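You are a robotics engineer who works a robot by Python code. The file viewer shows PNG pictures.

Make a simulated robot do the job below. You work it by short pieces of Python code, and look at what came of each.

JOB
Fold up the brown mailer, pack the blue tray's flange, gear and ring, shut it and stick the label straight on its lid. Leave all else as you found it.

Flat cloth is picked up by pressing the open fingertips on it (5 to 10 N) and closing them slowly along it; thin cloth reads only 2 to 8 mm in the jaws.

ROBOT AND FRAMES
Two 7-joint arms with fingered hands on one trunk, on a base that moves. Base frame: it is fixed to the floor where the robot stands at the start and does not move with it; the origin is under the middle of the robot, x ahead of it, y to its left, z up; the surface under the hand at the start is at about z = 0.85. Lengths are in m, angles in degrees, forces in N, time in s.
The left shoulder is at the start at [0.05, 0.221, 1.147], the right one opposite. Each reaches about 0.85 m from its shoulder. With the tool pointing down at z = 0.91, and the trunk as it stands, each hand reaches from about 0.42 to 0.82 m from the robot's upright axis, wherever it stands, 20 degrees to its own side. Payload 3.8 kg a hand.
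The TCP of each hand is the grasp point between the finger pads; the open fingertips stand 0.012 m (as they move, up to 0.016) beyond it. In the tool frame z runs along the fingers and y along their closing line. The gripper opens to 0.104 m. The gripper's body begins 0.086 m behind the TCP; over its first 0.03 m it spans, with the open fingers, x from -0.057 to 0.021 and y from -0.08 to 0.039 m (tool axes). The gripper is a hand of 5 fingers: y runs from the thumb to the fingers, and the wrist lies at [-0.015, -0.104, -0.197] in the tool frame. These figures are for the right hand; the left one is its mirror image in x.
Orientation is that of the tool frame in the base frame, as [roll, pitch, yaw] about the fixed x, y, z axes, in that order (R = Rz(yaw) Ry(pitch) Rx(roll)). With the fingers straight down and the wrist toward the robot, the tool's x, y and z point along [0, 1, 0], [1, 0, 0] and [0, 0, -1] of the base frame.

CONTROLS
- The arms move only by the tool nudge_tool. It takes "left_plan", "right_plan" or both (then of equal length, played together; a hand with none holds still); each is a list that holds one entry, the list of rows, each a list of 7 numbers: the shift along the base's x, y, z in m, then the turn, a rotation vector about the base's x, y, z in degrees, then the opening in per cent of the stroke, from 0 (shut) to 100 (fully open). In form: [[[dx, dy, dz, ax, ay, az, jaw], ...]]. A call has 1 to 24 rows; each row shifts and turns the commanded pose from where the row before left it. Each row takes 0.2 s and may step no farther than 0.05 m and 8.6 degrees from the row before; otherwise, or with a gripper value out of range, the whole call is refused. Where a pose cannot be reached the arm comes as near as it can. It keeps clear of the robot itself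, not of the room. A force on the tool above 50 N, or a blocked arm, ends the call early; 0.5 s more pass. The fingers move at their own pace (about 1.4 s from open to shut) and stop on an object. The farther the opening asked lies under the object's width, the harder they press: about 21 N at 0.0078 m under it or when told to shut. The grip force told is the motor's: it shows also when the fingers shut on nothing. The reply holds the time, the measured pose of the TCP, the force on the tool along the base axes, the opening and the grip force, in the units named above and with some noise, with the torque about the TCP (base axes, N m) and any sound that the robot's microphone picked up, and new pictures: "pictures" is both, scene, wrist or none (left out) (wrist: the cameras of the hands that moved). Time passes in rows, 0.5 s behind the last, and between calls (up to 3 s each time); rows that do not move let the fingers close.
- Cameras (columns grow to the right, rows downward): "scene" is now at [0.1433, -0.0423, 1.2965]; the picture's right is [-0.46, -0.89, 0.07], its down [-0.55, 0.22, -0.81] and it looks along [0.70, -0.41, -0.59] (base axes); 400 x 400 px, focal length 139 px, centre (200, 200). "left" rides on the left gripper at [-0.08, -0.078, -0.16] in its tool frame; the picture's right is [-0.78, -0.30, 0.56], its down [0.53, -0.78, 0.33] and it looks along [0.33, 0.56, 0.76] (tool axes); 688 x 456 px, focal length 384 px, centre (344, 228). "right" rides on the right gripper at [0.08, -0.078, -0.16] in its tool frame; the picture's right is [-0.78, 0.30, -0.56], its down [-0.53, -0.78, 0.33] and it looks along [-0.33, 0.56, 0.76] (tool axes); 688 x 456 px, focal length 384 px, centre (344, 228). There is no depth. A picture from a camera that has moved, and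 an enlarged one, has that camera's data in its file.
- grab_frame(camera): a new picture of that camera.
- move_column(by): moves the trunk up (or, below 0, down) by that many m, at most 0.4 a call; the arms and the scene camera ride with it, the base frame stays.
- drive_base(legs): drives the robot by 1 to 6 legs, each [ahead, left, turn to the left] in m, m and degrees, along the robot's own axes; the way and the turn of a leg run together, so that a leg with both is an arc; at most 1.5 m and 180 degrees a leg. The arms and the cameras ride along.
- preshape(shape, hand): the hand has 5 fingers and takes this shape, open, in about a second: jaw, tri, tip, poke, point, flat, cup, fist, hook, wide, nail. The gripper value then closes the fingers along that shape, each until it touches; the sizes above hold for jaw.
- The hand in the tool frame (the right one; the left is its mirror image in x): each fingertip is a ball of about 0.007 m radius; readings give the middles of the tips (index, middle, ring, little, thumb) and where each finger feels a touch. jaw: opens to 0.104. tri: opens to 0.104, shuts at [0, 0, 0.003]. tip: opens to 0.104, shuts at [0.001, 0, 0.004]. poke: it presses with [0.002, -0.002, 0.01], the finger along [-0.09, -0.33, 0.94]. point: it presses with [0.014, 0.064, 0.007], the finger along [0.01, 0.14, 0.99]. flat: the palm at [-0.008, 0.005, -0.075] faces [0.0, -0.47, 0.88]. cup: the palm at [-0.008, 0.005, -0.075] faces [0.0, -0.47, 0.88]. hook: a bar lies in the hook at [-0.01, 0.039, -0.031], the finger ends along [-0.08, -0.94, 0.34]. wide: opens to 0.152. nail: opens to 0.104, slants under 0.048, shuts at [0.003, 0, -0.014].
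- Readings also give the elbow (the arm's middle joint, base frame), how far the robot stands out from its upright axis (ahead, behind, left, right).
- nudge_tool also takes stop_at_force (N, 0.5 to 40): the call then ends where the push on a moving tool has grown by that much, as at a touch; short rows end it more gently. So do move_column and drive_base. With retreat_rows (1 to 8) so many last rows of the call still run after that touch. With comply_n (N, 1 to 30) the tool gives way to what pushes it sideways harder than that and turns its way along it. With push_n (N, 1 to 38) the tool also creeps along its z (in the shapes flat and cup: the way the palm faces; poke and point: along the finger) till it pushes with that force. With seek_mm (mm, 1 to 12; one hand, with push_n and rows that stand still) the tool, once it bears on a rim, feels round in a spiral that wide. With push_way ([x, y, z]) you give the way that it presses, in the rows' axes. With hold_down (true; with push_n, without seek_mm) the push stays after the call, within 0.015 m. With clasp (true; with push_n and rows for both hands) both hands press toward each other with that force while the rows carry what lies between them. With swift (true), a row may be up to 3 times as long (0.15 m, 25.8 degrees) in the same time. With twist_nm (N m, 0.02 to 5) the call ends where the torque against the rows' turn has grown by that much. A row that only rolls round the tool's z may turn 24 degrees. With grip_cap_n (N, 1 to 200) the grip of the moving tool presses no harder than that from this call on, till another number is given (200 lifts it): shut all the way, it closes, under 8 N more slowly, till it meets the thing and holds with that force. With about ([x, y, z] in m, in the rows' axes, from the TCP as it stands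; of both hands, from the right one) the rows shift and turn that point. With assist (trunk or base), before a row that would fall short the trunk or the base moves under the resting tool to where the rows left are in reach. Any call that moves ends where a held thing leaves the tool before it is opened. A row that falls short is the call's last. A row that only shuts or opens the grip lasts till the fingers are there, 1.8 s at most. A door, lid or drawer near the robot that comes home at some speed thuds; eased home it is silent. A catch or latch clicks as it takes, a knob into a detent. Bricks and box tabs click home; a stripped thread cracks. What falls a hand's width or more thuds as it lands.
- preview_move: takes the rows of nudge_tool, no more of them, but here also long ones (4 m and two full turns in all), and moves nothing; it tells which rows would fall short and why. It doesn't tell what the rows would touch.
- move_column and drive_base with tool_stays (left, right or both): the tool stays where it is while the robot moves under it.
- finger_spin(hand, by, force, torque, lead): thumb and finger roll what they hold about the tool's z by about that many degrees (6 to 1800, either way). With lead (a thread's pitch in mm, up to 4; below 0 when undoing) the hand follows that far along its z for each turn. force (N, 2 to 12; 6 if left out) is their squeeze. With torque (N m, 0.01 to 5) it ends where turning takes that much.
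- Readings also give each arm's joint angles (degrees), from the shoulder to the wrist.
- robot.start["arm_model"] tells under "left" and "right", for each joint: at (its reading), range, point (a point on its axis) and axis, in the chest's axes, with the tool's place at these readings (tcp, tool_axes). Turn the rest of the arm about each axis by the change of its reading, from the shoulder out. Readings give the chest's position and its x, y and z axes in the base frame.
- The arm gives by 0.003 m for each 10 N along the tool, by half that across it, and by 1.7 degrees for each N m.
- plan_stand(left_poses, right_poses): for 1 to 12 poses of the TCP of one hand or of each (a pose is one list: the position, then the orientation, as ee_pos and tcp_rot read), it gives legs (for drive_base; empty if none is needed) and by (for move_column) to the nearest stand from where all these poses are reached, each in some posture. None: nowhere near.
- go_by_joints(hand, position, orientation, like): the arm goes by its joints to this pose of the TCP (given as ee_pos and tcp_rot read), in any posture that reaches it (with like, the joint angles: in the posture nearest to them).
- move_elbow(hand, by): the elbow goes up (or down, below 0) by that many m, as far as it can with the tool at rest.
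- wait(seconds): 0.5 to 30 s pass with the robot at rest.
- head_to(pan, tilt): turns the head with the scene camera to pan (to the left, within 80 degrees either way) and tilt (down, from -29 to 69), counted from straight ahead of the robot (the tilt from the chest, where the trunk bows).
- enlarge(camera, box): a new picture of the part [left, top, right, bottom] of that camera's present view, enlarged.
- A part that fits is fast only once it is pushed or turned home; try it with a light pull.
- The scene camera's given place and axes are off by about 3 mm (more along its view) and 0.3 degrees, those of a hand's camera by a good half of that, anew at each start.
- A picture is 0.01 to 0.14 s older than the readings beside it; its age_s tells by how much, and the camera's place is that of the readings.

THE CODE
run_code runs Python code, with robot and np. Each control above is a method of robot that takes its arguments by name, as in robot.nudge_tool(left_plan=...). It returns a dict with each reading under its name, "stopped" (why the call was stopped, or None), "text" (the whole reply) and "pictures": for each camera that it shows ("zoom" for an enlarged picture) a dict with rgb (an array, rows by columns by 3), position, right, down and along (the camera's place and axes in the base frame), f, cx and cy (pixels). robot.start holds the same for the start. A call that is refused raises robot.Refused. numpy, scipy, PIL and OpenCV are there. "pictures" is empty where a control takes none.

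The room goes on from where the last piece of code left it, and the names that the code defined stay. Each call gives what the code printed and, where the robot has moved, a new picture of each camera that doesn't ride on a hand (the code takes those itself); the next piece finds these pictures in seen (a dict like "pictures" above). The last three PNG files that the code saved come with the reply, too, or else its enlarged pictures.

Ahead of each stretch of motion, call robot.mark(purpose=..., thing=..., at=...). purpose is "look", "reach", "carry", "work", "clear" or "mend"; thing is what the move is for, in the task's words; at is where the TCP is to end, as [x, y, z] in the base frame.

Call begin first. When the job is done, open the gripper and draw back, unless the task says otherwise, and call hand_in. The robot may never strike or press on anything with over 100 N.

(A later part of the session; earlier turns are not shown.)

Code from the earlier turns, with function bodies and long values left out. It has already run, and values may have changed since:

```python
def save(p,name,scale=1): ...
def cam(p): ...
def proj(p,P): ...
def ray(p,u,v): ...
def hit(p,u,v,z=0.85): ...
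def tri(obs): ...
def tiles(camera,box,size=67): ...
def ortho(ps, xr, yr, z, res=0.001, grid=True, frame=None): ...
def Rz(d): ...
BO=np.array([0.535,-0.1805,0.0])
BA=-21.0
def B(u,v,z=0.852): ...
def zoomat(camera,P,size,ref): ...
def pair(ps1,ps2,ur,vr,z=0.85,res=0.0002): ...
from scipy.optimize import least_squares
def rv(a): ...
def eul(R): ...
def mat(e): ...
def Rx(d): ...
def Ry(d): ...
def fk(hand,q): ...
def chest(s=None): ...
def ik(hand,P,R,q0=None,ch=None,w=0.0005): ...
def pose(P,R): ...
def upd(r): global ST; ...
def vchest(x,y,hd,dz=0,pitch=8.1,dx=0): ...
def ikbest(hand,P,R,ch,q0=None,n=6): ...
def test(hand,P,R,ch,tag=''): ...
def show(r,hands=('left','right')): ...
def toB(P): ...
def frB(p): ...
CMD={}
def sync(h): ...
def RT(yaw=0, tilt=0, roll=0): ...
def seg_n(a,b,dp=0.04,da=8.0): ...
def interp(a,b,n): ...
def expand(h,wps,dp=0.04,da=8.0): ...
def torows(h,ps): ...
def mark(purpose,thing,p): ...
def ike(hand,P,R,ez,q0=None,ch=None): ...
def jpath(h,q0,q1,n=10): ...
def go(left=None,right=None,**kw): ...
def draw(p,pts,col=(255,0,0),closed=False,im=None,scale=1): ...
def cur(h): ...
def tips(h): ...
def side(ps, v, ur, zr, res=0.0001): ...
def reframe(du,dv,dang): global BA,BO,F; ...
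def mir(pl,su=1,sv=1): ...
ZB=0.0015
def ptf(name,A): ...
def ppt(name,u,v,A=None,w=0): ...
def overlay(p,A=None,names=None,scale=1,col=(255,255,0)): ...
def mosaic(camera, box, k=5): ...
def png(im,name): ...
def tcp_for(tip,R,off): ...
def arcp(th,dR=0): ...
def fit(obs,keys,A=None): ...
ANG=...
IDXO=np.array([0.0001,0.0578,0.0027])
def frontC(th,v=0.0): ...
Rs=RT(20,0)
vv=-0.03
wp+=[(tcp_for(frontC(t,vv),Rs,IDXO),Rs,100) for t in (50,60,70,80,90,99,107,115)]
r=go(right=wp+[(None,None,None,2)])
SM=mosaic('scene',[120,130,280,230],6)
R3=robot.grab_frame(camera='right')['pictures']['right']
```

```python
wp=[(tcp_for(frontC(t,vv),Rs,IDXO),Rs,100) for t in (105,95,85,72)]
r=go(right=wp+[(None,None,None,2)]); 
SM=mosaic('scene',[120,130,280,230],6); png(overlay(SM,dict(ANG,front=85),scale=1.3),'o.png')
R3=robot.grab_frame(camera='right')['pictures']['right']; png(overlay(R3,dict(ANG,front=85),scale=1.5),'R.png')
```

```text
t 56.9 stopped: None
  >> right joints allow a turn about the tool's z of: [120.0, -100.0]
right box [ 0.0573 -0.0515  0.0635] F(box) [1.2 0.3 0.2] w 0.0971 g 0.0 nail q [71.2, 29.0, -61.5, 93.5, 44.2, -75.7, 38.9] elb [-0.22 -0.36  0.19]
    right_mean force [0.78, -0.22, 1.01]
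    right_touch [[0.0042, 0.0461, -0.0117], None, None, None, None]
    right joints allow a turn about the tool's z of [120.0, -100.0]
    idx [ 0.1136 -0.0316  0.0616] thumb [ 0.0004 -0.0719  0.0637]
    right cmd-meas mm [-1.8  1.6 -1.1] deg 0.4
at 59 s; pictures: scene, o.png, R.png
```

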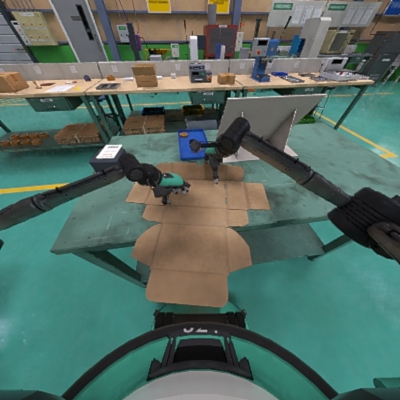

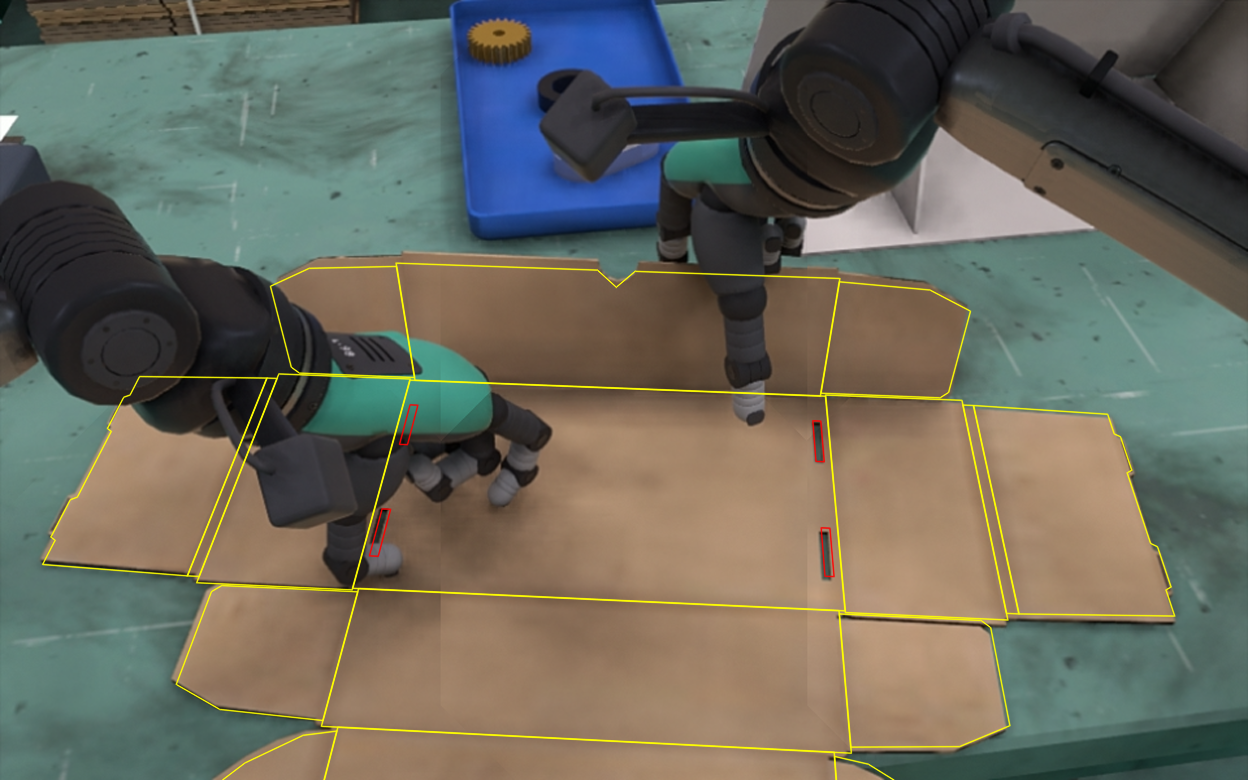

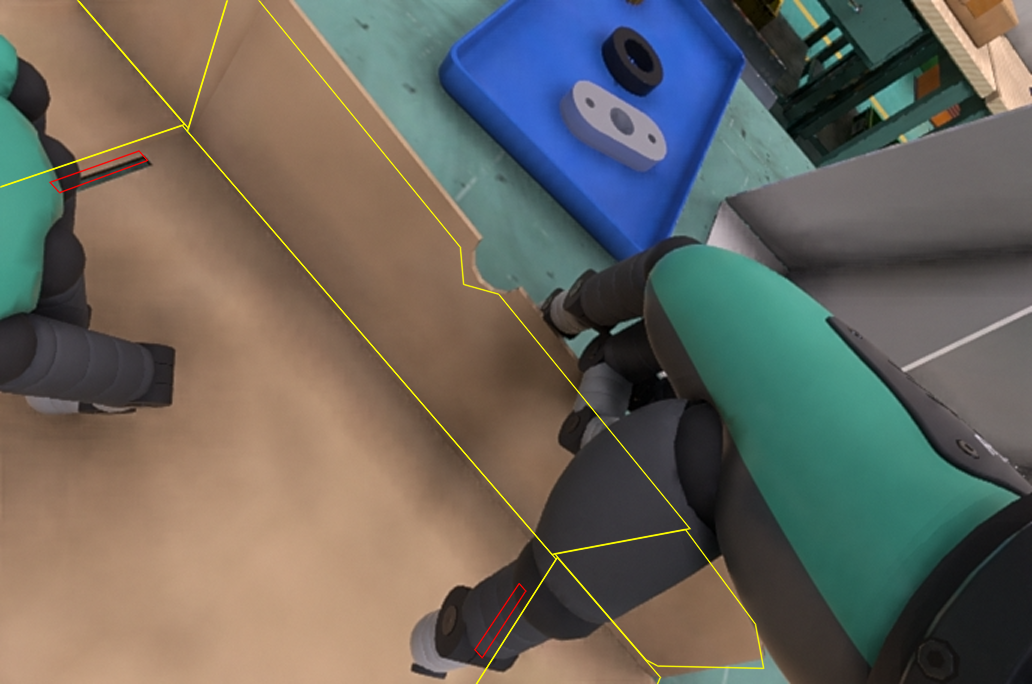

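```python
mark('clear','brown mailer',tcp_for(frontC(50,0.02),Rs,IDXO))
r=go(right=[(tcp_for(frontC(60,vv),Rs,IDXO),Rs,100),(tcp_for(frontC(48,0.02)+[0.003,0,0],Rs,IDXO),Rs,100,2)],quiet=True)
sync('left')
RL=RT(-90)
mark('reach','brown mailer',[0.0,0.243,0.0])
wl=[(cur('left')+[0,0,0.015],None,52),([-0.02,0.17,0.025],RT(-72),46),([0.0,0.243,0.008],RL,44)]
go(left=wl,preview=True)
r=go(left=wl)
R3=robot.grab_frame(camera='right')['pictures']['right']; png(overlay(R3,dict(ANG,front=60),scale=1.5),'R.png')
SM=mosaic('scene',[120,130,280,230],6); png(overlay(SM,dict(ANG,front=60),scale=1.3),'o.png')
```

```text
8 rows; preview: every row is in reach
left fingertips at the last pose, as now bent (base frame): [[0.609, 0.012, 0.858], [0.633, 0.043, 0.896], [0.649, 0.039, 0.904], [0.659, 0.035, 0.911], [0.638, 0.075, 0.861]]
t 62.8 stopped: None
  >> left joints allow a turn about the tool's z of: [90.0, -240.0]
left box [-0.0008  0.2445 -0.0013] F(box) [-0.5  1.  -0.1] w 0.0454 g 0.0 nail q [71.5, 47.0, -62.9, 67.1, 107.0, -82.1, -80.4] elb [-0.31  0.39  0.21]
    left joints allow a turn about the tool's z of [90.0, -240.0]
    idx [-0.0022  0.2142  0.0121] thumb [-0.0024  0.274   0.0139]
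    left cmd-meas mm [ 0.8 -1.5  9.3] deg 0.4
at 65 s; pictures: scene, R.png, o.png
```

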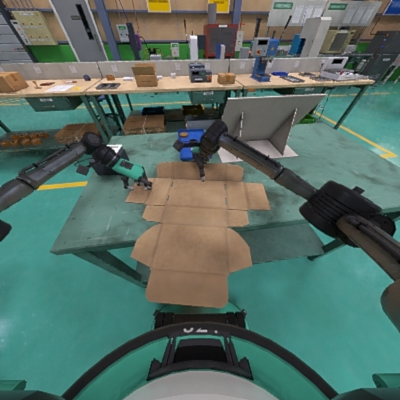

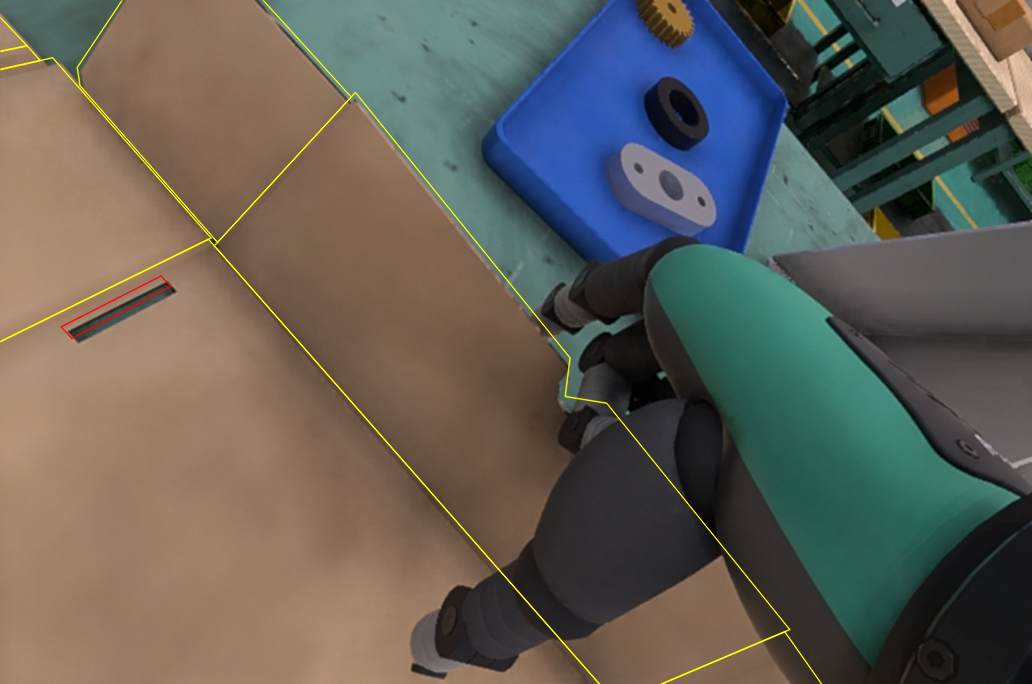

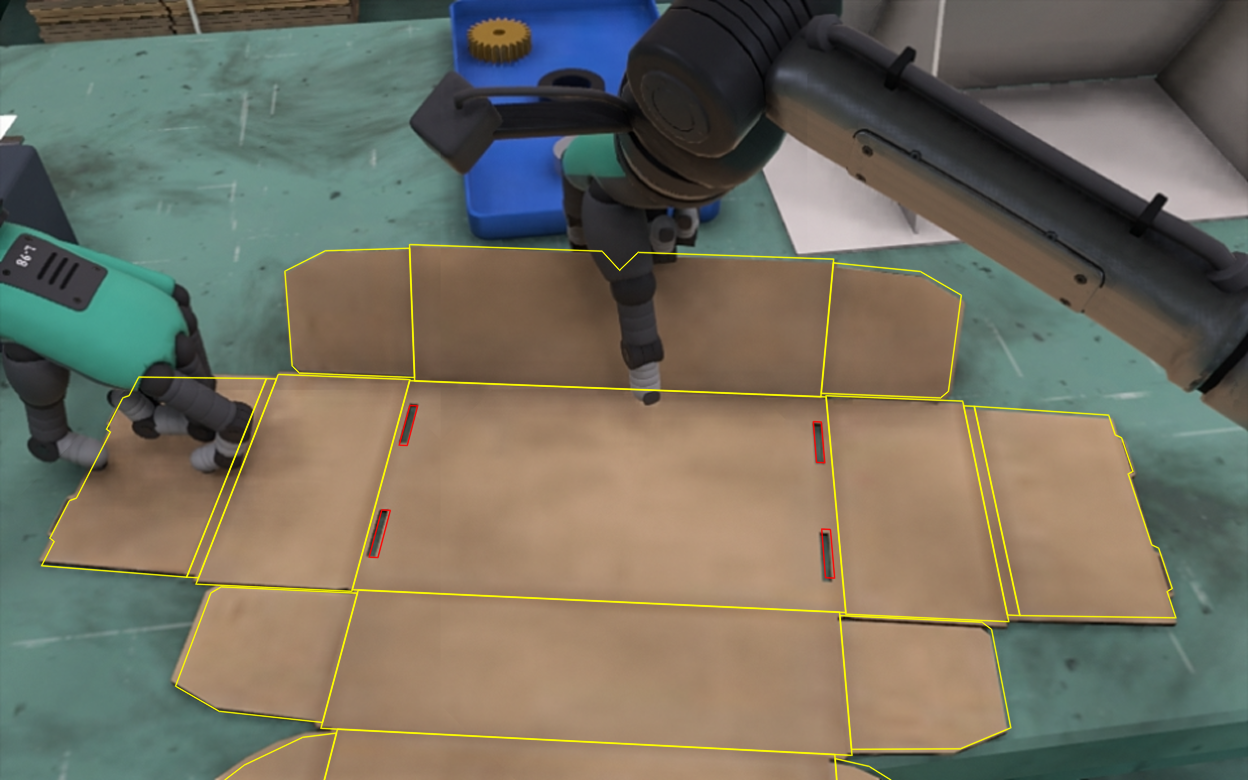

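```python
sync('left')
mark('work','brown mailer',cur('left'))
r=go(left=[(None,None,None,6)],push_n=18,hold_down=True)
sync('right'); vv=0.03
wp=[(tcp_for(frontC(t,vv),Rs,IDXO),Rs,100) for t in (60,72,84,96,108,118,128,138,147)]
mark('work','brown mailer',wp[-1][0])
r=go(right=wp+[(None,None,None,2)]); show(r,['left'])
R3=robot.grab_frame(camera='right')['pictures']['right']; png(overlay(R3,dict(ANG,front=147),scale=1.5),'R.png')
SM=mosaic('scene',[120,130,280,230],6); png(overlay(SM,dict(ANG,front=147),scale=1.3),'o.png')
```

```text
t 66.6 stopped: None
  >> left joints allow a turn about the tool's z of: [90.0, -240.0]
left box [ 0.0003  0.243  -0.0042] F(box) [-2.5  2.4 19.2] w 0.0441 g 0.1 nail q [70.9, 46.8, -62.6, 66.8, 106.7, -81.5, -80.8] elb [-0.31  0.39  0.21]
    left_mean force [0.31, 2.19, 14.82]
    left_still pressing with 18
    left_touch [[-0.0046, 0.0259, -0.0066], None, None, None, [0.003, -0.0253, -0.007]]
    left joints allow a turn about the tool's z of [90.0, -240.0]
    idx [-0.0005  0.2141  0.01  ] thumb [-0.0005  0.2744  0.011 ]
    left cmd-meas mm [0. 0. 0.] deg 0.0
t 69.3 stopped: None
  >> right joints allow a turn about the tool's z of: [150.0, -150.0]
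right box [-0.024   0.0092  0.0486] F(box) [4.7 0.5 5.4] w 0.0894 g 0.0 nail q [67.4, 24.8, -66.3, 106.1, 34.4, -83.2, 53.0] elb [-0.23 -0.34  0.17]
    right_mean force [4.25, -1.49, 5.33]
    right_touch [[0.0018, 0.0515, 0.0065], None, None, None, None]
    right joints allow a turn about the tool's z of [150.0, -150.0]
    idx [0.0268 0.028  0.0465] thumb [-0.0811 -0.0108  0.0474]
    right cmd-meas mm [-0.5  0.9 -3.3] deg 1.1
t 69.3 stopped: None
  >> right joints allow a turn about the tool's z of: [150.0, -150.0]
left box [-0.001   0.2408 -0.004 ] F(box) [-1.1  0.7 18.1] w 0.0443 g 0.1 nail q [70.9, 46.7, -62.5, 66.7, 107.1, -81.7, -81.1] elb [-0.31  0.39  0.21]
    left_mean force [-1.39, 1.67, 17.96]
    left_still pressing with 18
    left_touch [[-0.0045, 0.0275, -0.0063], None, None, None, [0.0032, -0.0251, -0.007]]
    idx [-0.0017  0.2113  0.0105] thumb [-0.0012  0.2705  0.0114]
at 71 s; pictures: scene, R.png, o.png
```

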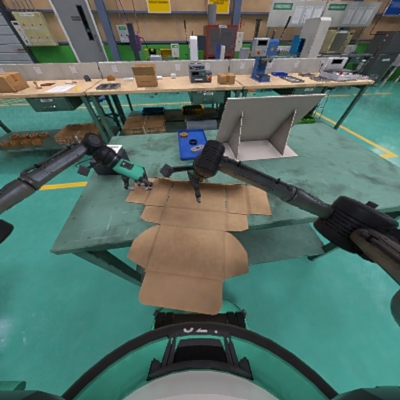

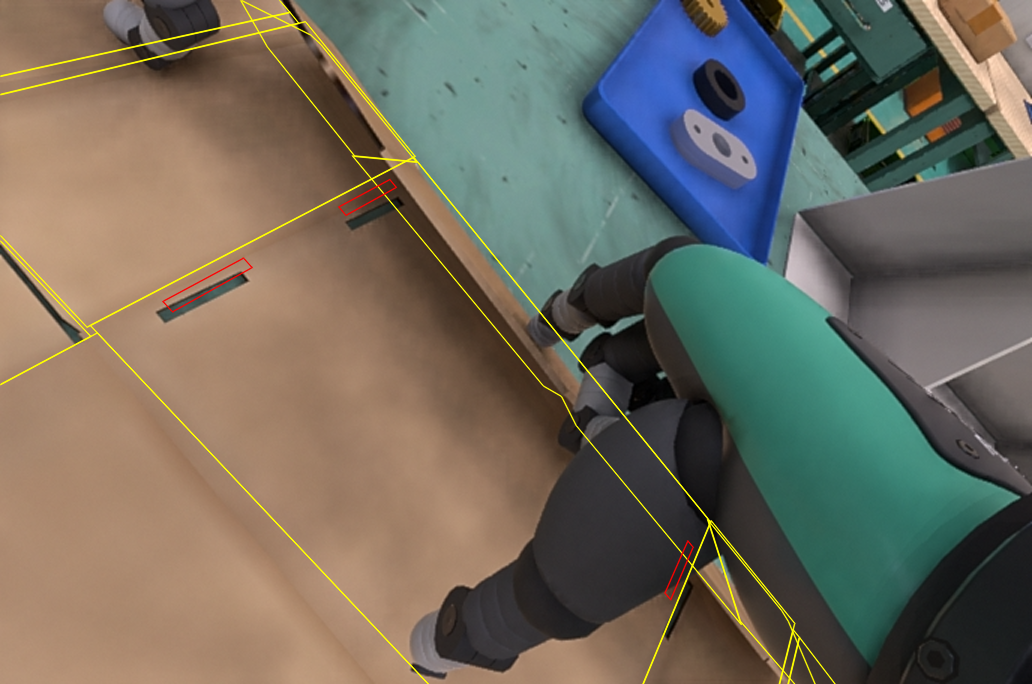

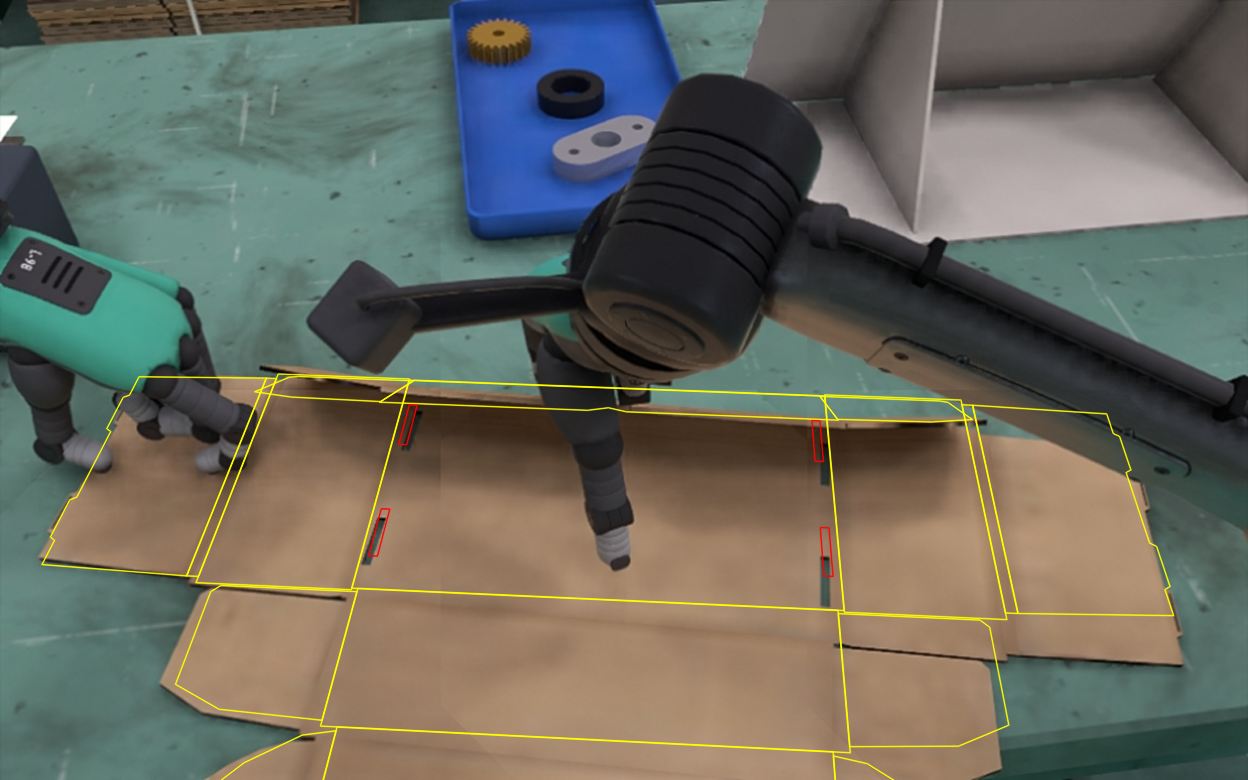

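```python
k=1.3
A=fit([('base',-0.056,-0.115,SM,826/k,606/k),('base',0.024,-0.115,SM,826/k,485/k),('base',-0.056,0.115,SM,367/k,564/k),('base',0.024,0.115,SM,407/k,450/k),('inR',-0.071,-0.28,SM,1182/k,663/k),('inL',-0.071,0.28,SM,40/k,559/k)],['du','dv','yaw'])
reframe(A['du'],A['dv'],A['yaw']); ANG.update(du=0,dv=0,yaw=0)
A=fit([('front',0.154,0.118,R3,381/1.5,152/1.5)],['front'],dict(ANG,front=138))
Rs=CMD['right'][1]; print(tips('right')[0])
wp=[(tcp_for(frontC(t,v),Rs,IDXO),Rs,100) for t,v in ((128,0.03),(115,0.03),(100,0.028),(85,0.02),(68,0.0))]
mark('work','brown mailer',wp[-1][0])
r=go(right=wp+[(None,None,None,1)]); 
R3=robot.grab_frame(camera='right')['pictures']['right']; png(overlay(R3,dict(ANG,front=85),scale=1.5),'R.png')
SM=mosaic('scene',[120,130,280,230],6); png(overlay(SM,dict(ANG,front=85),scale=1.3),'o.png')
```

```text
{'du': -0.0118, 'dv': -0.0011, 'yaw': -3.2397} rms 0.32
{'front': 137.5475} rms 6.28
[0.03688729 0.03127255 0.04654359]
t 72.8 stopped: None
  >> right joints allow a turn about the tool's z of: [110.0, -100.0]
right box [ 0.061  -0.0246  0.059 ] F(box) [-0.2 -0.3  0.5] w 0.0934 g 0.0 nail q [70.2, 25.7, -61.8, 93.7, 40.8, -77.3, 41.1] elb [-0.19 -0.36  0.18]
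    right joints allow a turn about the tool's z of [110.0, -100.0]
    idx [ 0.1105 -0.0017  0.0554] thumb [ 0.0053 -0.0481  0.0587]
    right cmd-meas mm [0.8 1.7 1.6] deg 0.2
at 75 s; pictures: scene, R.png, o.png
```

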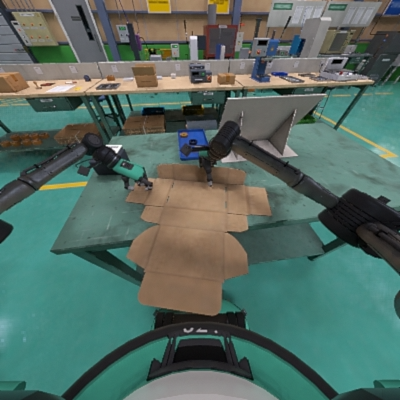

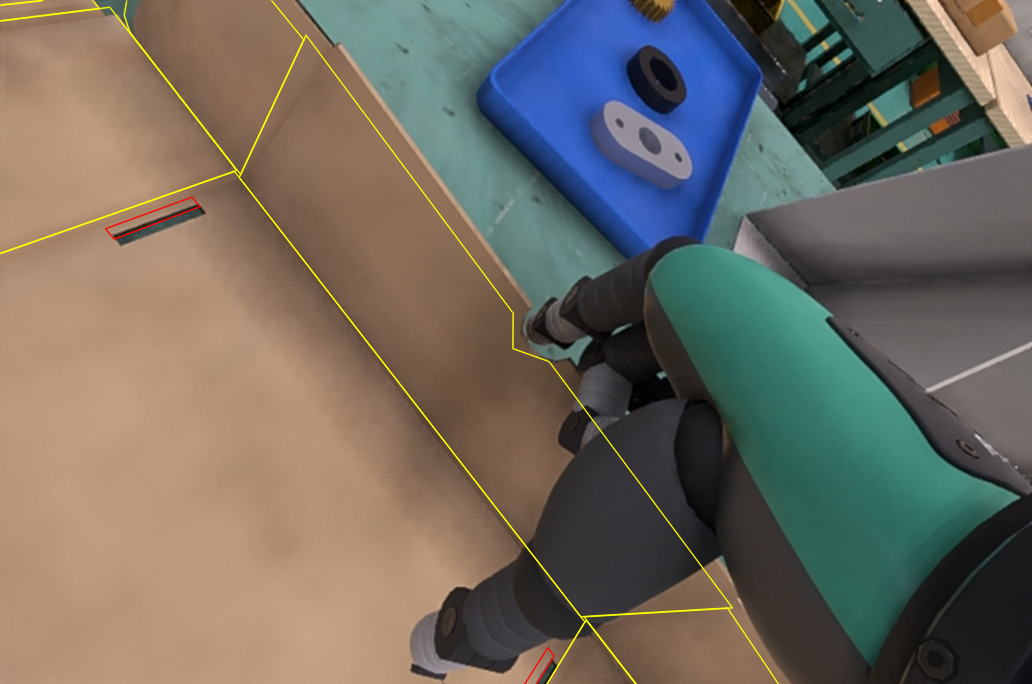

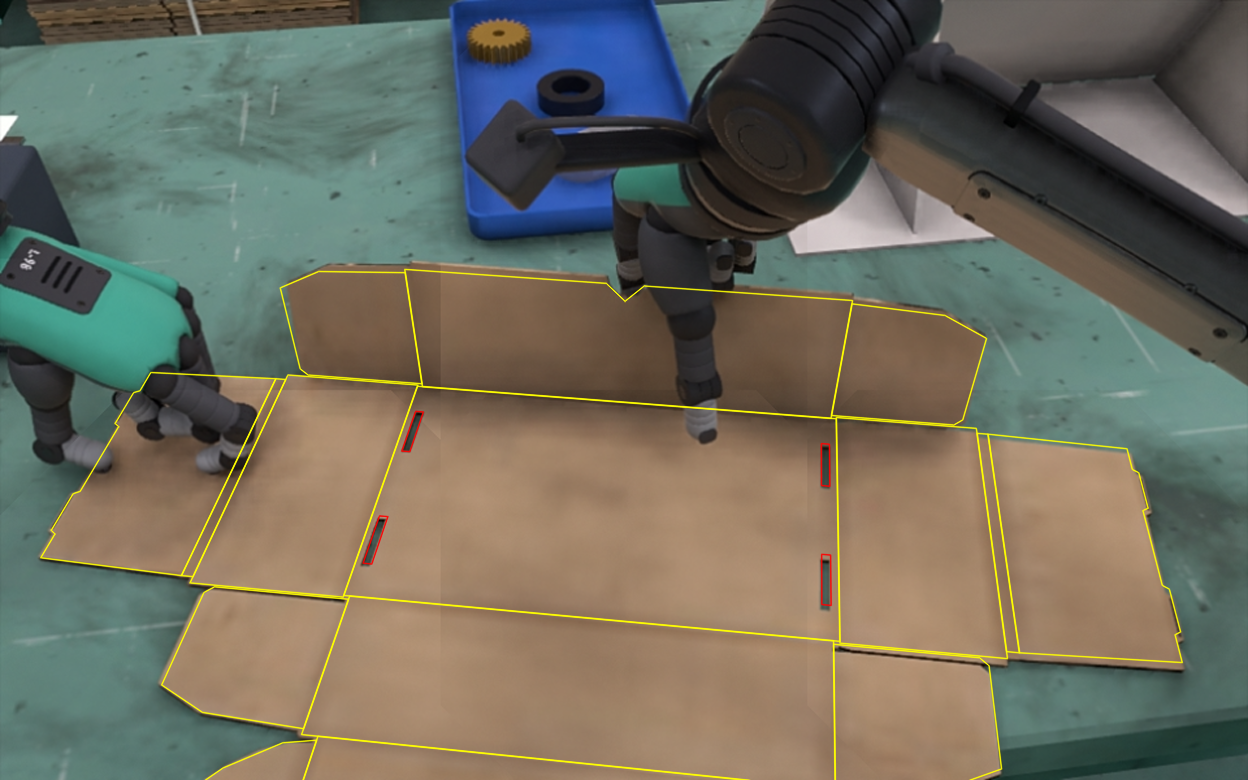

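```python
ANG=fit([('front',0.154,0.118,R3,333/1.5,46/1.5),('front',0.154,0.01,R3,527/1.5,309/1.5)],['front'],dict(ANG,front=80))
sync('right'); Rs=RT(22,0)
def earC(name,phi,wall,rho=0.05,h=0.05):
    su=1 if name[0]=='f' else -1; sv=1 if name[-1]=='L' else -1
    A=dict(ANG); A['front' if su>0 else 'back']=wall; A[name]=phi
    return ppt(name,su*(0.077+h),sv*(0.118+rho),A,w=-0.0095)
wp=[(tcp_for([0.122,-0.10,0.055],Rs,IDXO),Rs,100),(tcp_for(earC('feR',0,77)+[0.014,0,0.003],Rs,IDXO),Rs,100)]
wp+=[(tcp_for(earC('feR',p,w),Rs,IDXO),Rs,100) for p,w in((12,78),(30,80),(48,81),(66,80),(84,78),(100,75),(116,72),(131,70),(145,68))]
print(np.round([earC('feR',p,w) for p,w in((0,77),(84,78),(145,68))],3))
go(right=wp,preview=True)
mark('work','brown mailer',wp[-1][0])
r=go(right=wp+[(None,None,None,2)]); show(r,['left'])
R3=robot.grab_frame(camera='right')['pictures']['right']; png(overlay(R3,dict(ANG,front=70,feR=145),scale=1.5),'R.png')
SM=mosaic('scene',[120,130,280,230],6); png(overlay(SM,dict(ANG,front=70,feR=145),scale=1.3),'o.png')
```

```text
{'front': 77.6563} rms 5.19
[[ 0.098 -0.168  0.048]
 [ 0.04  -0.133  0.061]
 [ 0.062 -0.082  0.062]]
14 rows; preview: every row is in reach
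right fingertips at the last pose, as now bent (base frame): [[0.527, -0.275, 0.911], [0.467, -0.279, 0.963], [0.463, -0.294, 0.97], [0.459, -0.305, 0.977], [0.412, -0.264, 0.914]]
t 80.3 stopped: None
  >> right joints allow a turn about the tool's z of: [140.0, -200.0]
right box [ 0.0087 -0.1023  0.0655] F(box) [0.5 0.1 0.3] w 0.0902 g 0.1 nail q [64.2, 42.9, -57.8, 113.8, 44.3, -79.7, 44.6] elb [-0.23 -0.44  0.18]
    right_mean force [0.48, -0.65, 0.03]
    right_touch [[0.0058, 0.047, -0.0139], None, None, None, None]
    right joints allow a turn about the tool's z of [140.0, -200.0]
    idx [ 0.0624 -0.0801  0.0633] thumb [-0.0476 -0.1245  0.0655]
    right cmd-meas mm [-0.3 -2.  -1.3] deg 0.3
t 80.3 stopped: None
  >> right joints allow a turn about the tool's z of: [140.0, -200.0]
left box [-0.0022  0.243  -0.0031] F(box) [-0.8  1.8 16.6] w 0.046 g 0.1 nail q [71.1, 46.6, -62.5, 66.6, 107.0, -81.9, -81.1] elb [-0.32  0.37  0.21]
    left_mean force [-0.21, 1.47, 17.08]
    left_still pressing with 18
    left_touch [[-0.0057, 0.0263, -0.006], None, None, None, [0.0017, -0.0259, -0.0057]]
    idx [-0.0011  0.2135  0.0114] thumb [-0.0045  0.2745  0.0119]
at 82 s; pictures: scene, R.png, o.png
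```

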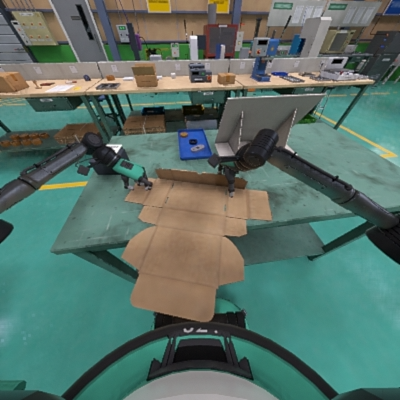

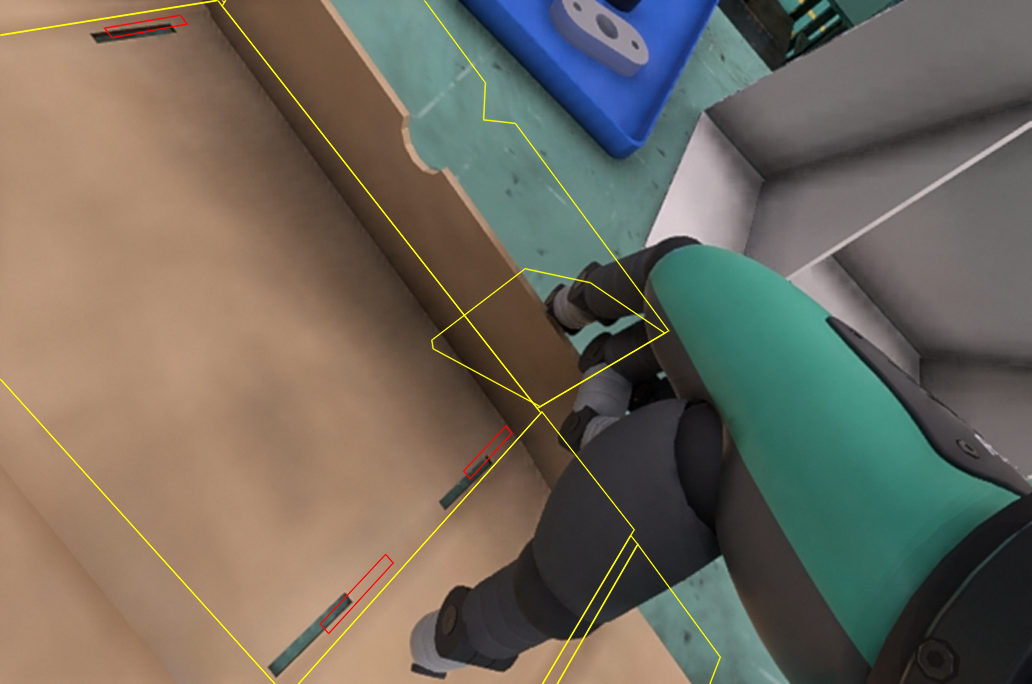

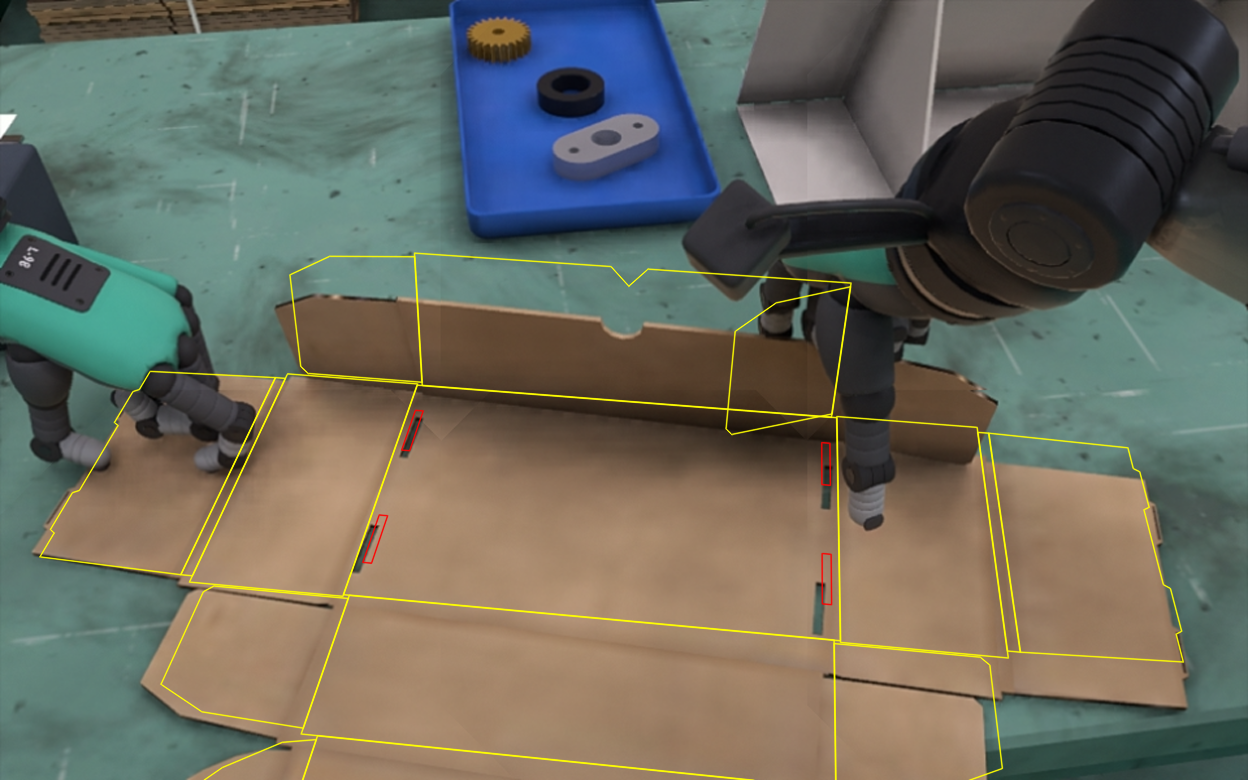

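```python
A=fit([('base',-0.056,-0.115,SM,817/k,634/k),('base',0.024,-0.115,SM,826/k,508/k),('base',-0.056,0.115,SM,357/k,571/k),('base',0.024,0.115,SM,403/k,456/k),('inR',-0.071,-0.28,SM,1186/k,707/k),('inL',-0.071,0.28,SM,33/k,552/k)],['du','dv','yaw'])
reframe(A['du'],A['dv'],A['yaw']); ANG.update(du=0,dv=0,yaw=0); print(BO,BA)
A=fit([('front',0.154,0.118,SM,398/k,299/k),('front',0.154,0.01,SM,601/k,318/k),('front',0.154,-0.01,SM,643/k,323/k),('feR',0.137,-0.19,SM,997/k,403/k),('feR',0.083,-0.19,SM,975/k,457/k),('feL',0.137,0.19,SM,276/k,309/k)],['front','feR','feL'],dict(ANG,front=105))
sync('right'); Rs=CMD['right'][1]; print(tips('right')[0])
wp=[(tcp_for([0.098,-0.095,0.06],Rs,IDXO),Rs,100,2),(tcp_for([0.115,-0.14,0.052],Rs,IDXO),Rs,100),(tcp_for([0.112,-0.178,0.045],Rs,IDXO),Rs,100)]
mark('mend','brown mailer',wp[-1][0])
r=go(right=wp)
R3=robot.grab_frame(camera='right')['pictures']['right']; png(overlay(R3,ANG,scale=1.5),'R.png')
SM=mosaic('scene',[120,130,280,230],6); png(overlay(SM,ANG,scale=1.3),'o.png')
```

```text
{'du': -0.0115, 'dv': 0.0012, 'yaw': -2.8776} rms 0.46
[ 0.50220733 -0.1691729   0.        ] -30.567270255166676
{'front': 99.5383, 'feR': 6.9778, 'feL': 0.4435} rms 0.93
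[ 0.07786882 -0.0774636   0.06329982]
t 83.6 stopped: None
  >> right joints allow a turn about the tool's z of: [150.0, -180.0]
right box [ 0.0604 -0.2041  0.0469] F(box) [ 0.4 -0.  -0.8] w 0.0934 g 0.1 nail q [59.1, 57.5, -53.1, 111.1, 53.3, -67.4, 32.6] elb [-0.24 -0.51  0.2 ]
    right joints allow a turn about the tool's z of [150.0, -180.0]
    idx [ 0.1096 -0.1808  0.0432] thumb [ 0.0053 -0.2292  0.0469]
    right cmd-meas mm [-0.8  1.9  0.9] deg 0.1
at 85 s; pictures: scene, R.png, o.png
```

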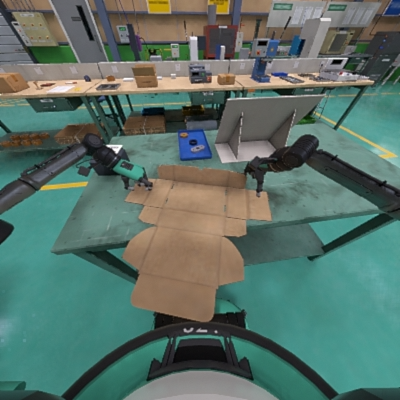

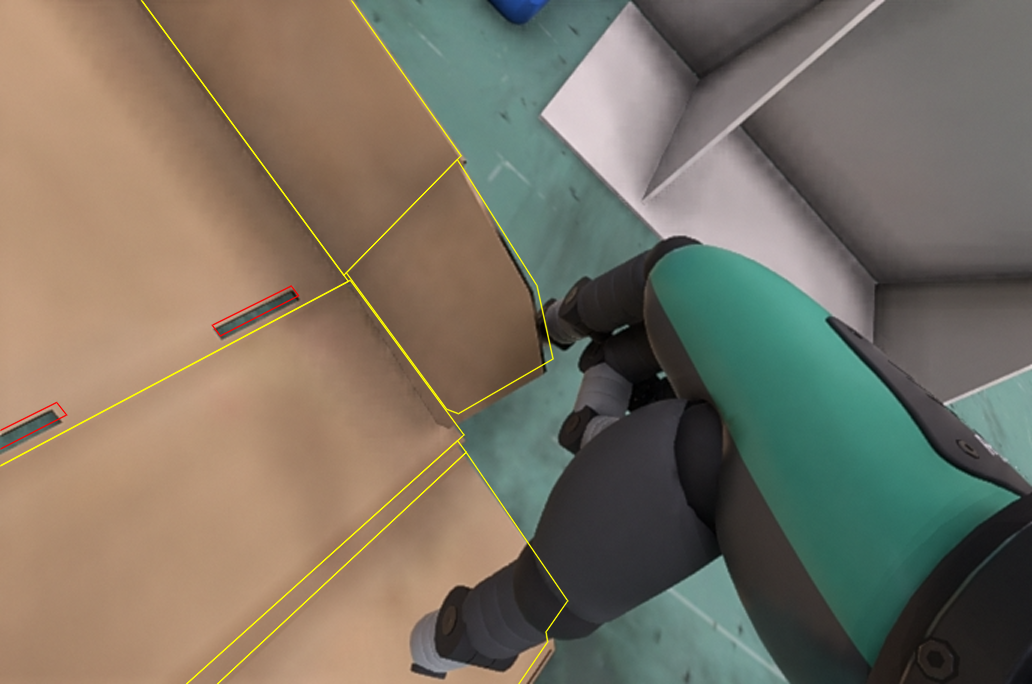

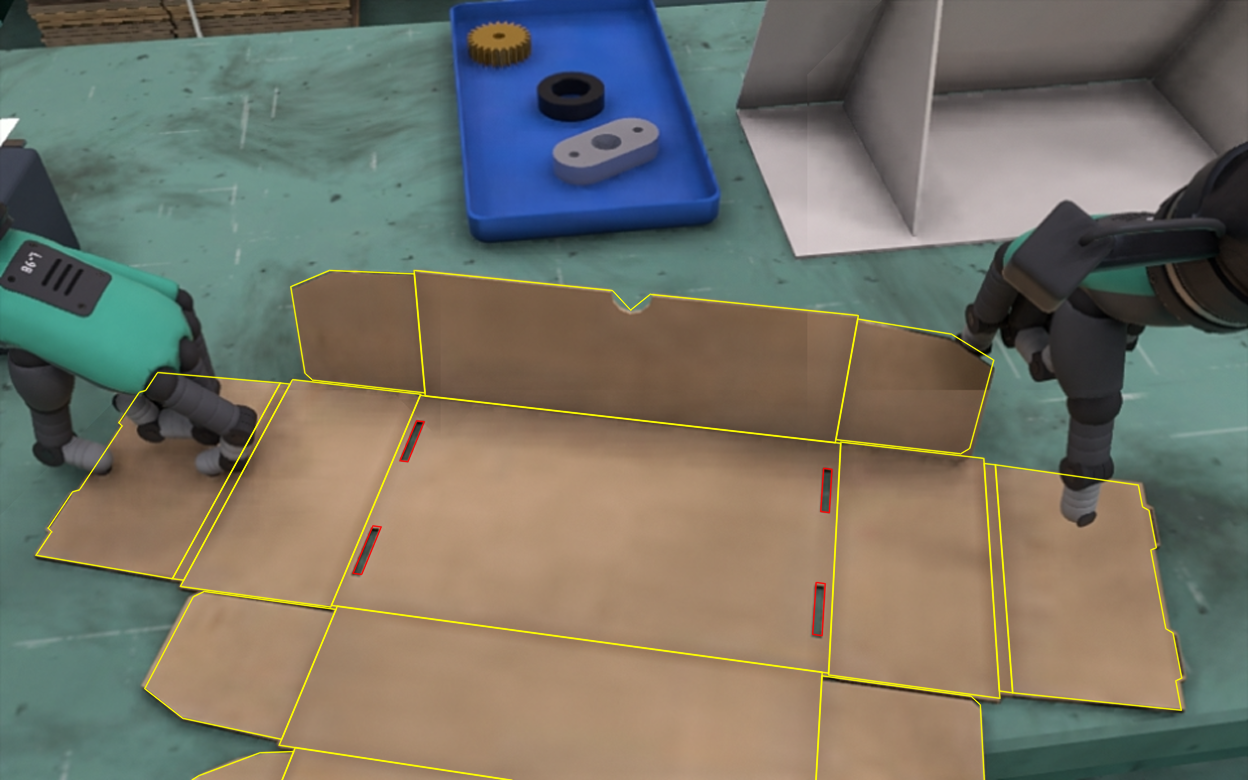

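```python
mark('work','brown mailer',cur('left'))
r=go(left=[(None,None,None,3)],push_n=28,hold_down=True,quiet=True)
ANG['feR']=5
wp=[(tcp_for(earC('feR',p,w,0.058,0.042),Rs,IDXO),Rs,100) for p,w in((5,79),(12,84),(22,89),(35,92),(50,93),(65,92),(80,89))]
mark('work','brown mailer',wp[-1][0])
r=go(right=wp+[(None,None,None,2)]); show(r,['left'])
A=dict(ANG,front=89,feR=80)
R3=robot.grab_frame(camera='right')['pictures']['right']; png(overlay(R3,A,scale=1.5),'R.png')
SM=mosaic('scene',[120,130,280,230],6); png(overlay(SM,A,scale=1.3),'o.png')
```

```text
t 89.5 stopped: None
  >> right joints allow a turn about the tool's z of: [120.0, -210.0]
right box [-0.0296 -0.16    0.0469] F(box) [-0.4 -1.1  0.8] w 0.0959 g 0.0 nail q [54.7, 58.3, -54.3, 128.9, 44.7, -75.3, 47.6] elb [-0.25 -0.52  0.19]
    right_mean force [0.13, -1.0, 0.12]
    right_touch [[0.0103, 0.0523, -0.0165], None, None, None, None]
    right joints allow a turn about the tool's z of [120.0, -210.0]
    idx [ 0.0226 -0.1348  0.0443] thumb [-0.0848 -0.1849  0.0468]
    right cmd-meas mm [-0.6 -1.6  0.4] deg 0.2
t 89.5 stopped: None
  >> right joints allow a turn about the tool's z of: [120.0, -210.0]
left box [-0.0032  0.2417 -0.0033] F(box) [-0.5  2.5 27.6] w 0.0459 g 0.1 nail q [70.6, 46.6, -62.3, 66.5, 106.8, -81.3, -81.0] elb [-0.33  0.36  0.21]
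    left_mean force [-0.02, 3.35, 27.6]
    left_still pressing with 28
    left_touch [[-0.0056, 0.0272, -0.0076], None, None, None, [0.0022, -0.0256, -0.0064]]
    idx [-0.0005  0.2124  0.0112] thumb [-0.0075  0.2731  0.0116]
at 91 s; pictures: scene, R.png, o.png
```

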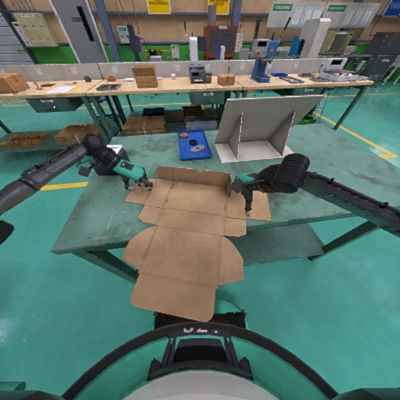

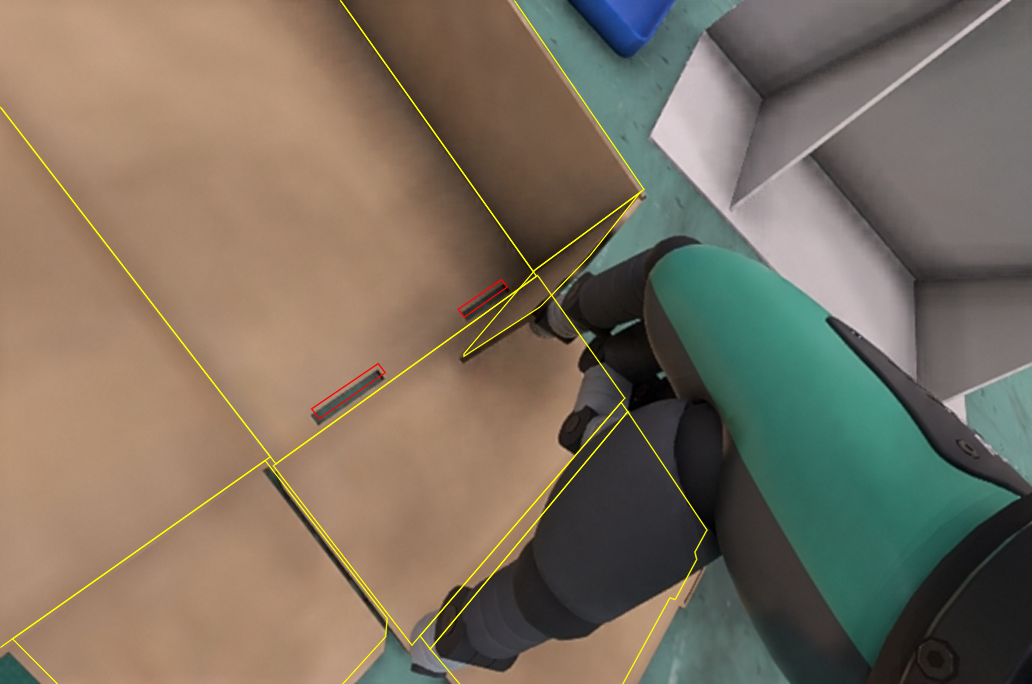

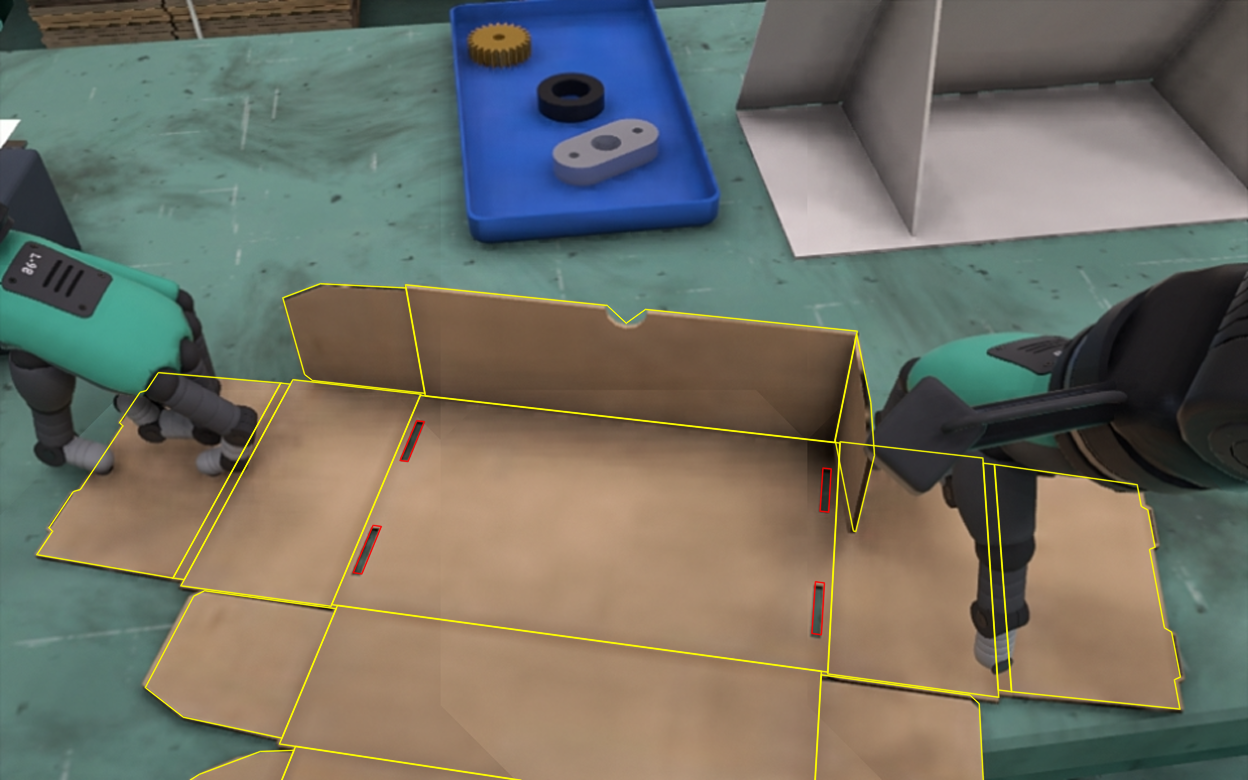

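```python
wp=[(tcp_for(earC('feR',p,w,0.057,0.042),Rs,IDXO),Rs,100) for p,w in((93,84),(106,79),(118,74),(130,70),(141,67),(151,65))]
mark('work','brown mailer',wp[-1][0])
r=go(right=wp+[(None,None,None,2)]); 
A=dict(ANG,front=65,feR=151)
R3=robot.grab_frame(camera='right')['pictures']['right']; png(overlay(R3,A,scale=1.5),'R.png')
SM=mosaic('scene',[180,150,260,210],6); png(overlay(SM,A,scale=2),'o.png')
```

```text
t 93.2 stopped: None
  >> right joints allow a turn about the tool's z of: [130.0, -200.0]
right box [ 0.0102 -0.097   0.0573] F(box) [-1.5 -1.   0.2] w 0.0975 g 0.0 nail q [62.7, 42.7, -58.4, 116.2, 42.4, -80.3, 46.7] elb [-0.2  -0.45  0.18]
    right_mean force [-0.13, -0.02, -0.24]
    right_touch [[0.0041, 0.0688, 0.0051], None, None, None, None]
    right joints allow a turn about the tool's z of [130.0, -200.0]
    idx [ 0.0641 -0.0708  0.0555] thumb [-0.0449 -0.1221  0.0572]
    right cmd-meas mm [-0.5  0.1  0.3] deg 0.2
at 94 s; pictures: scene, R.png, o.png
```

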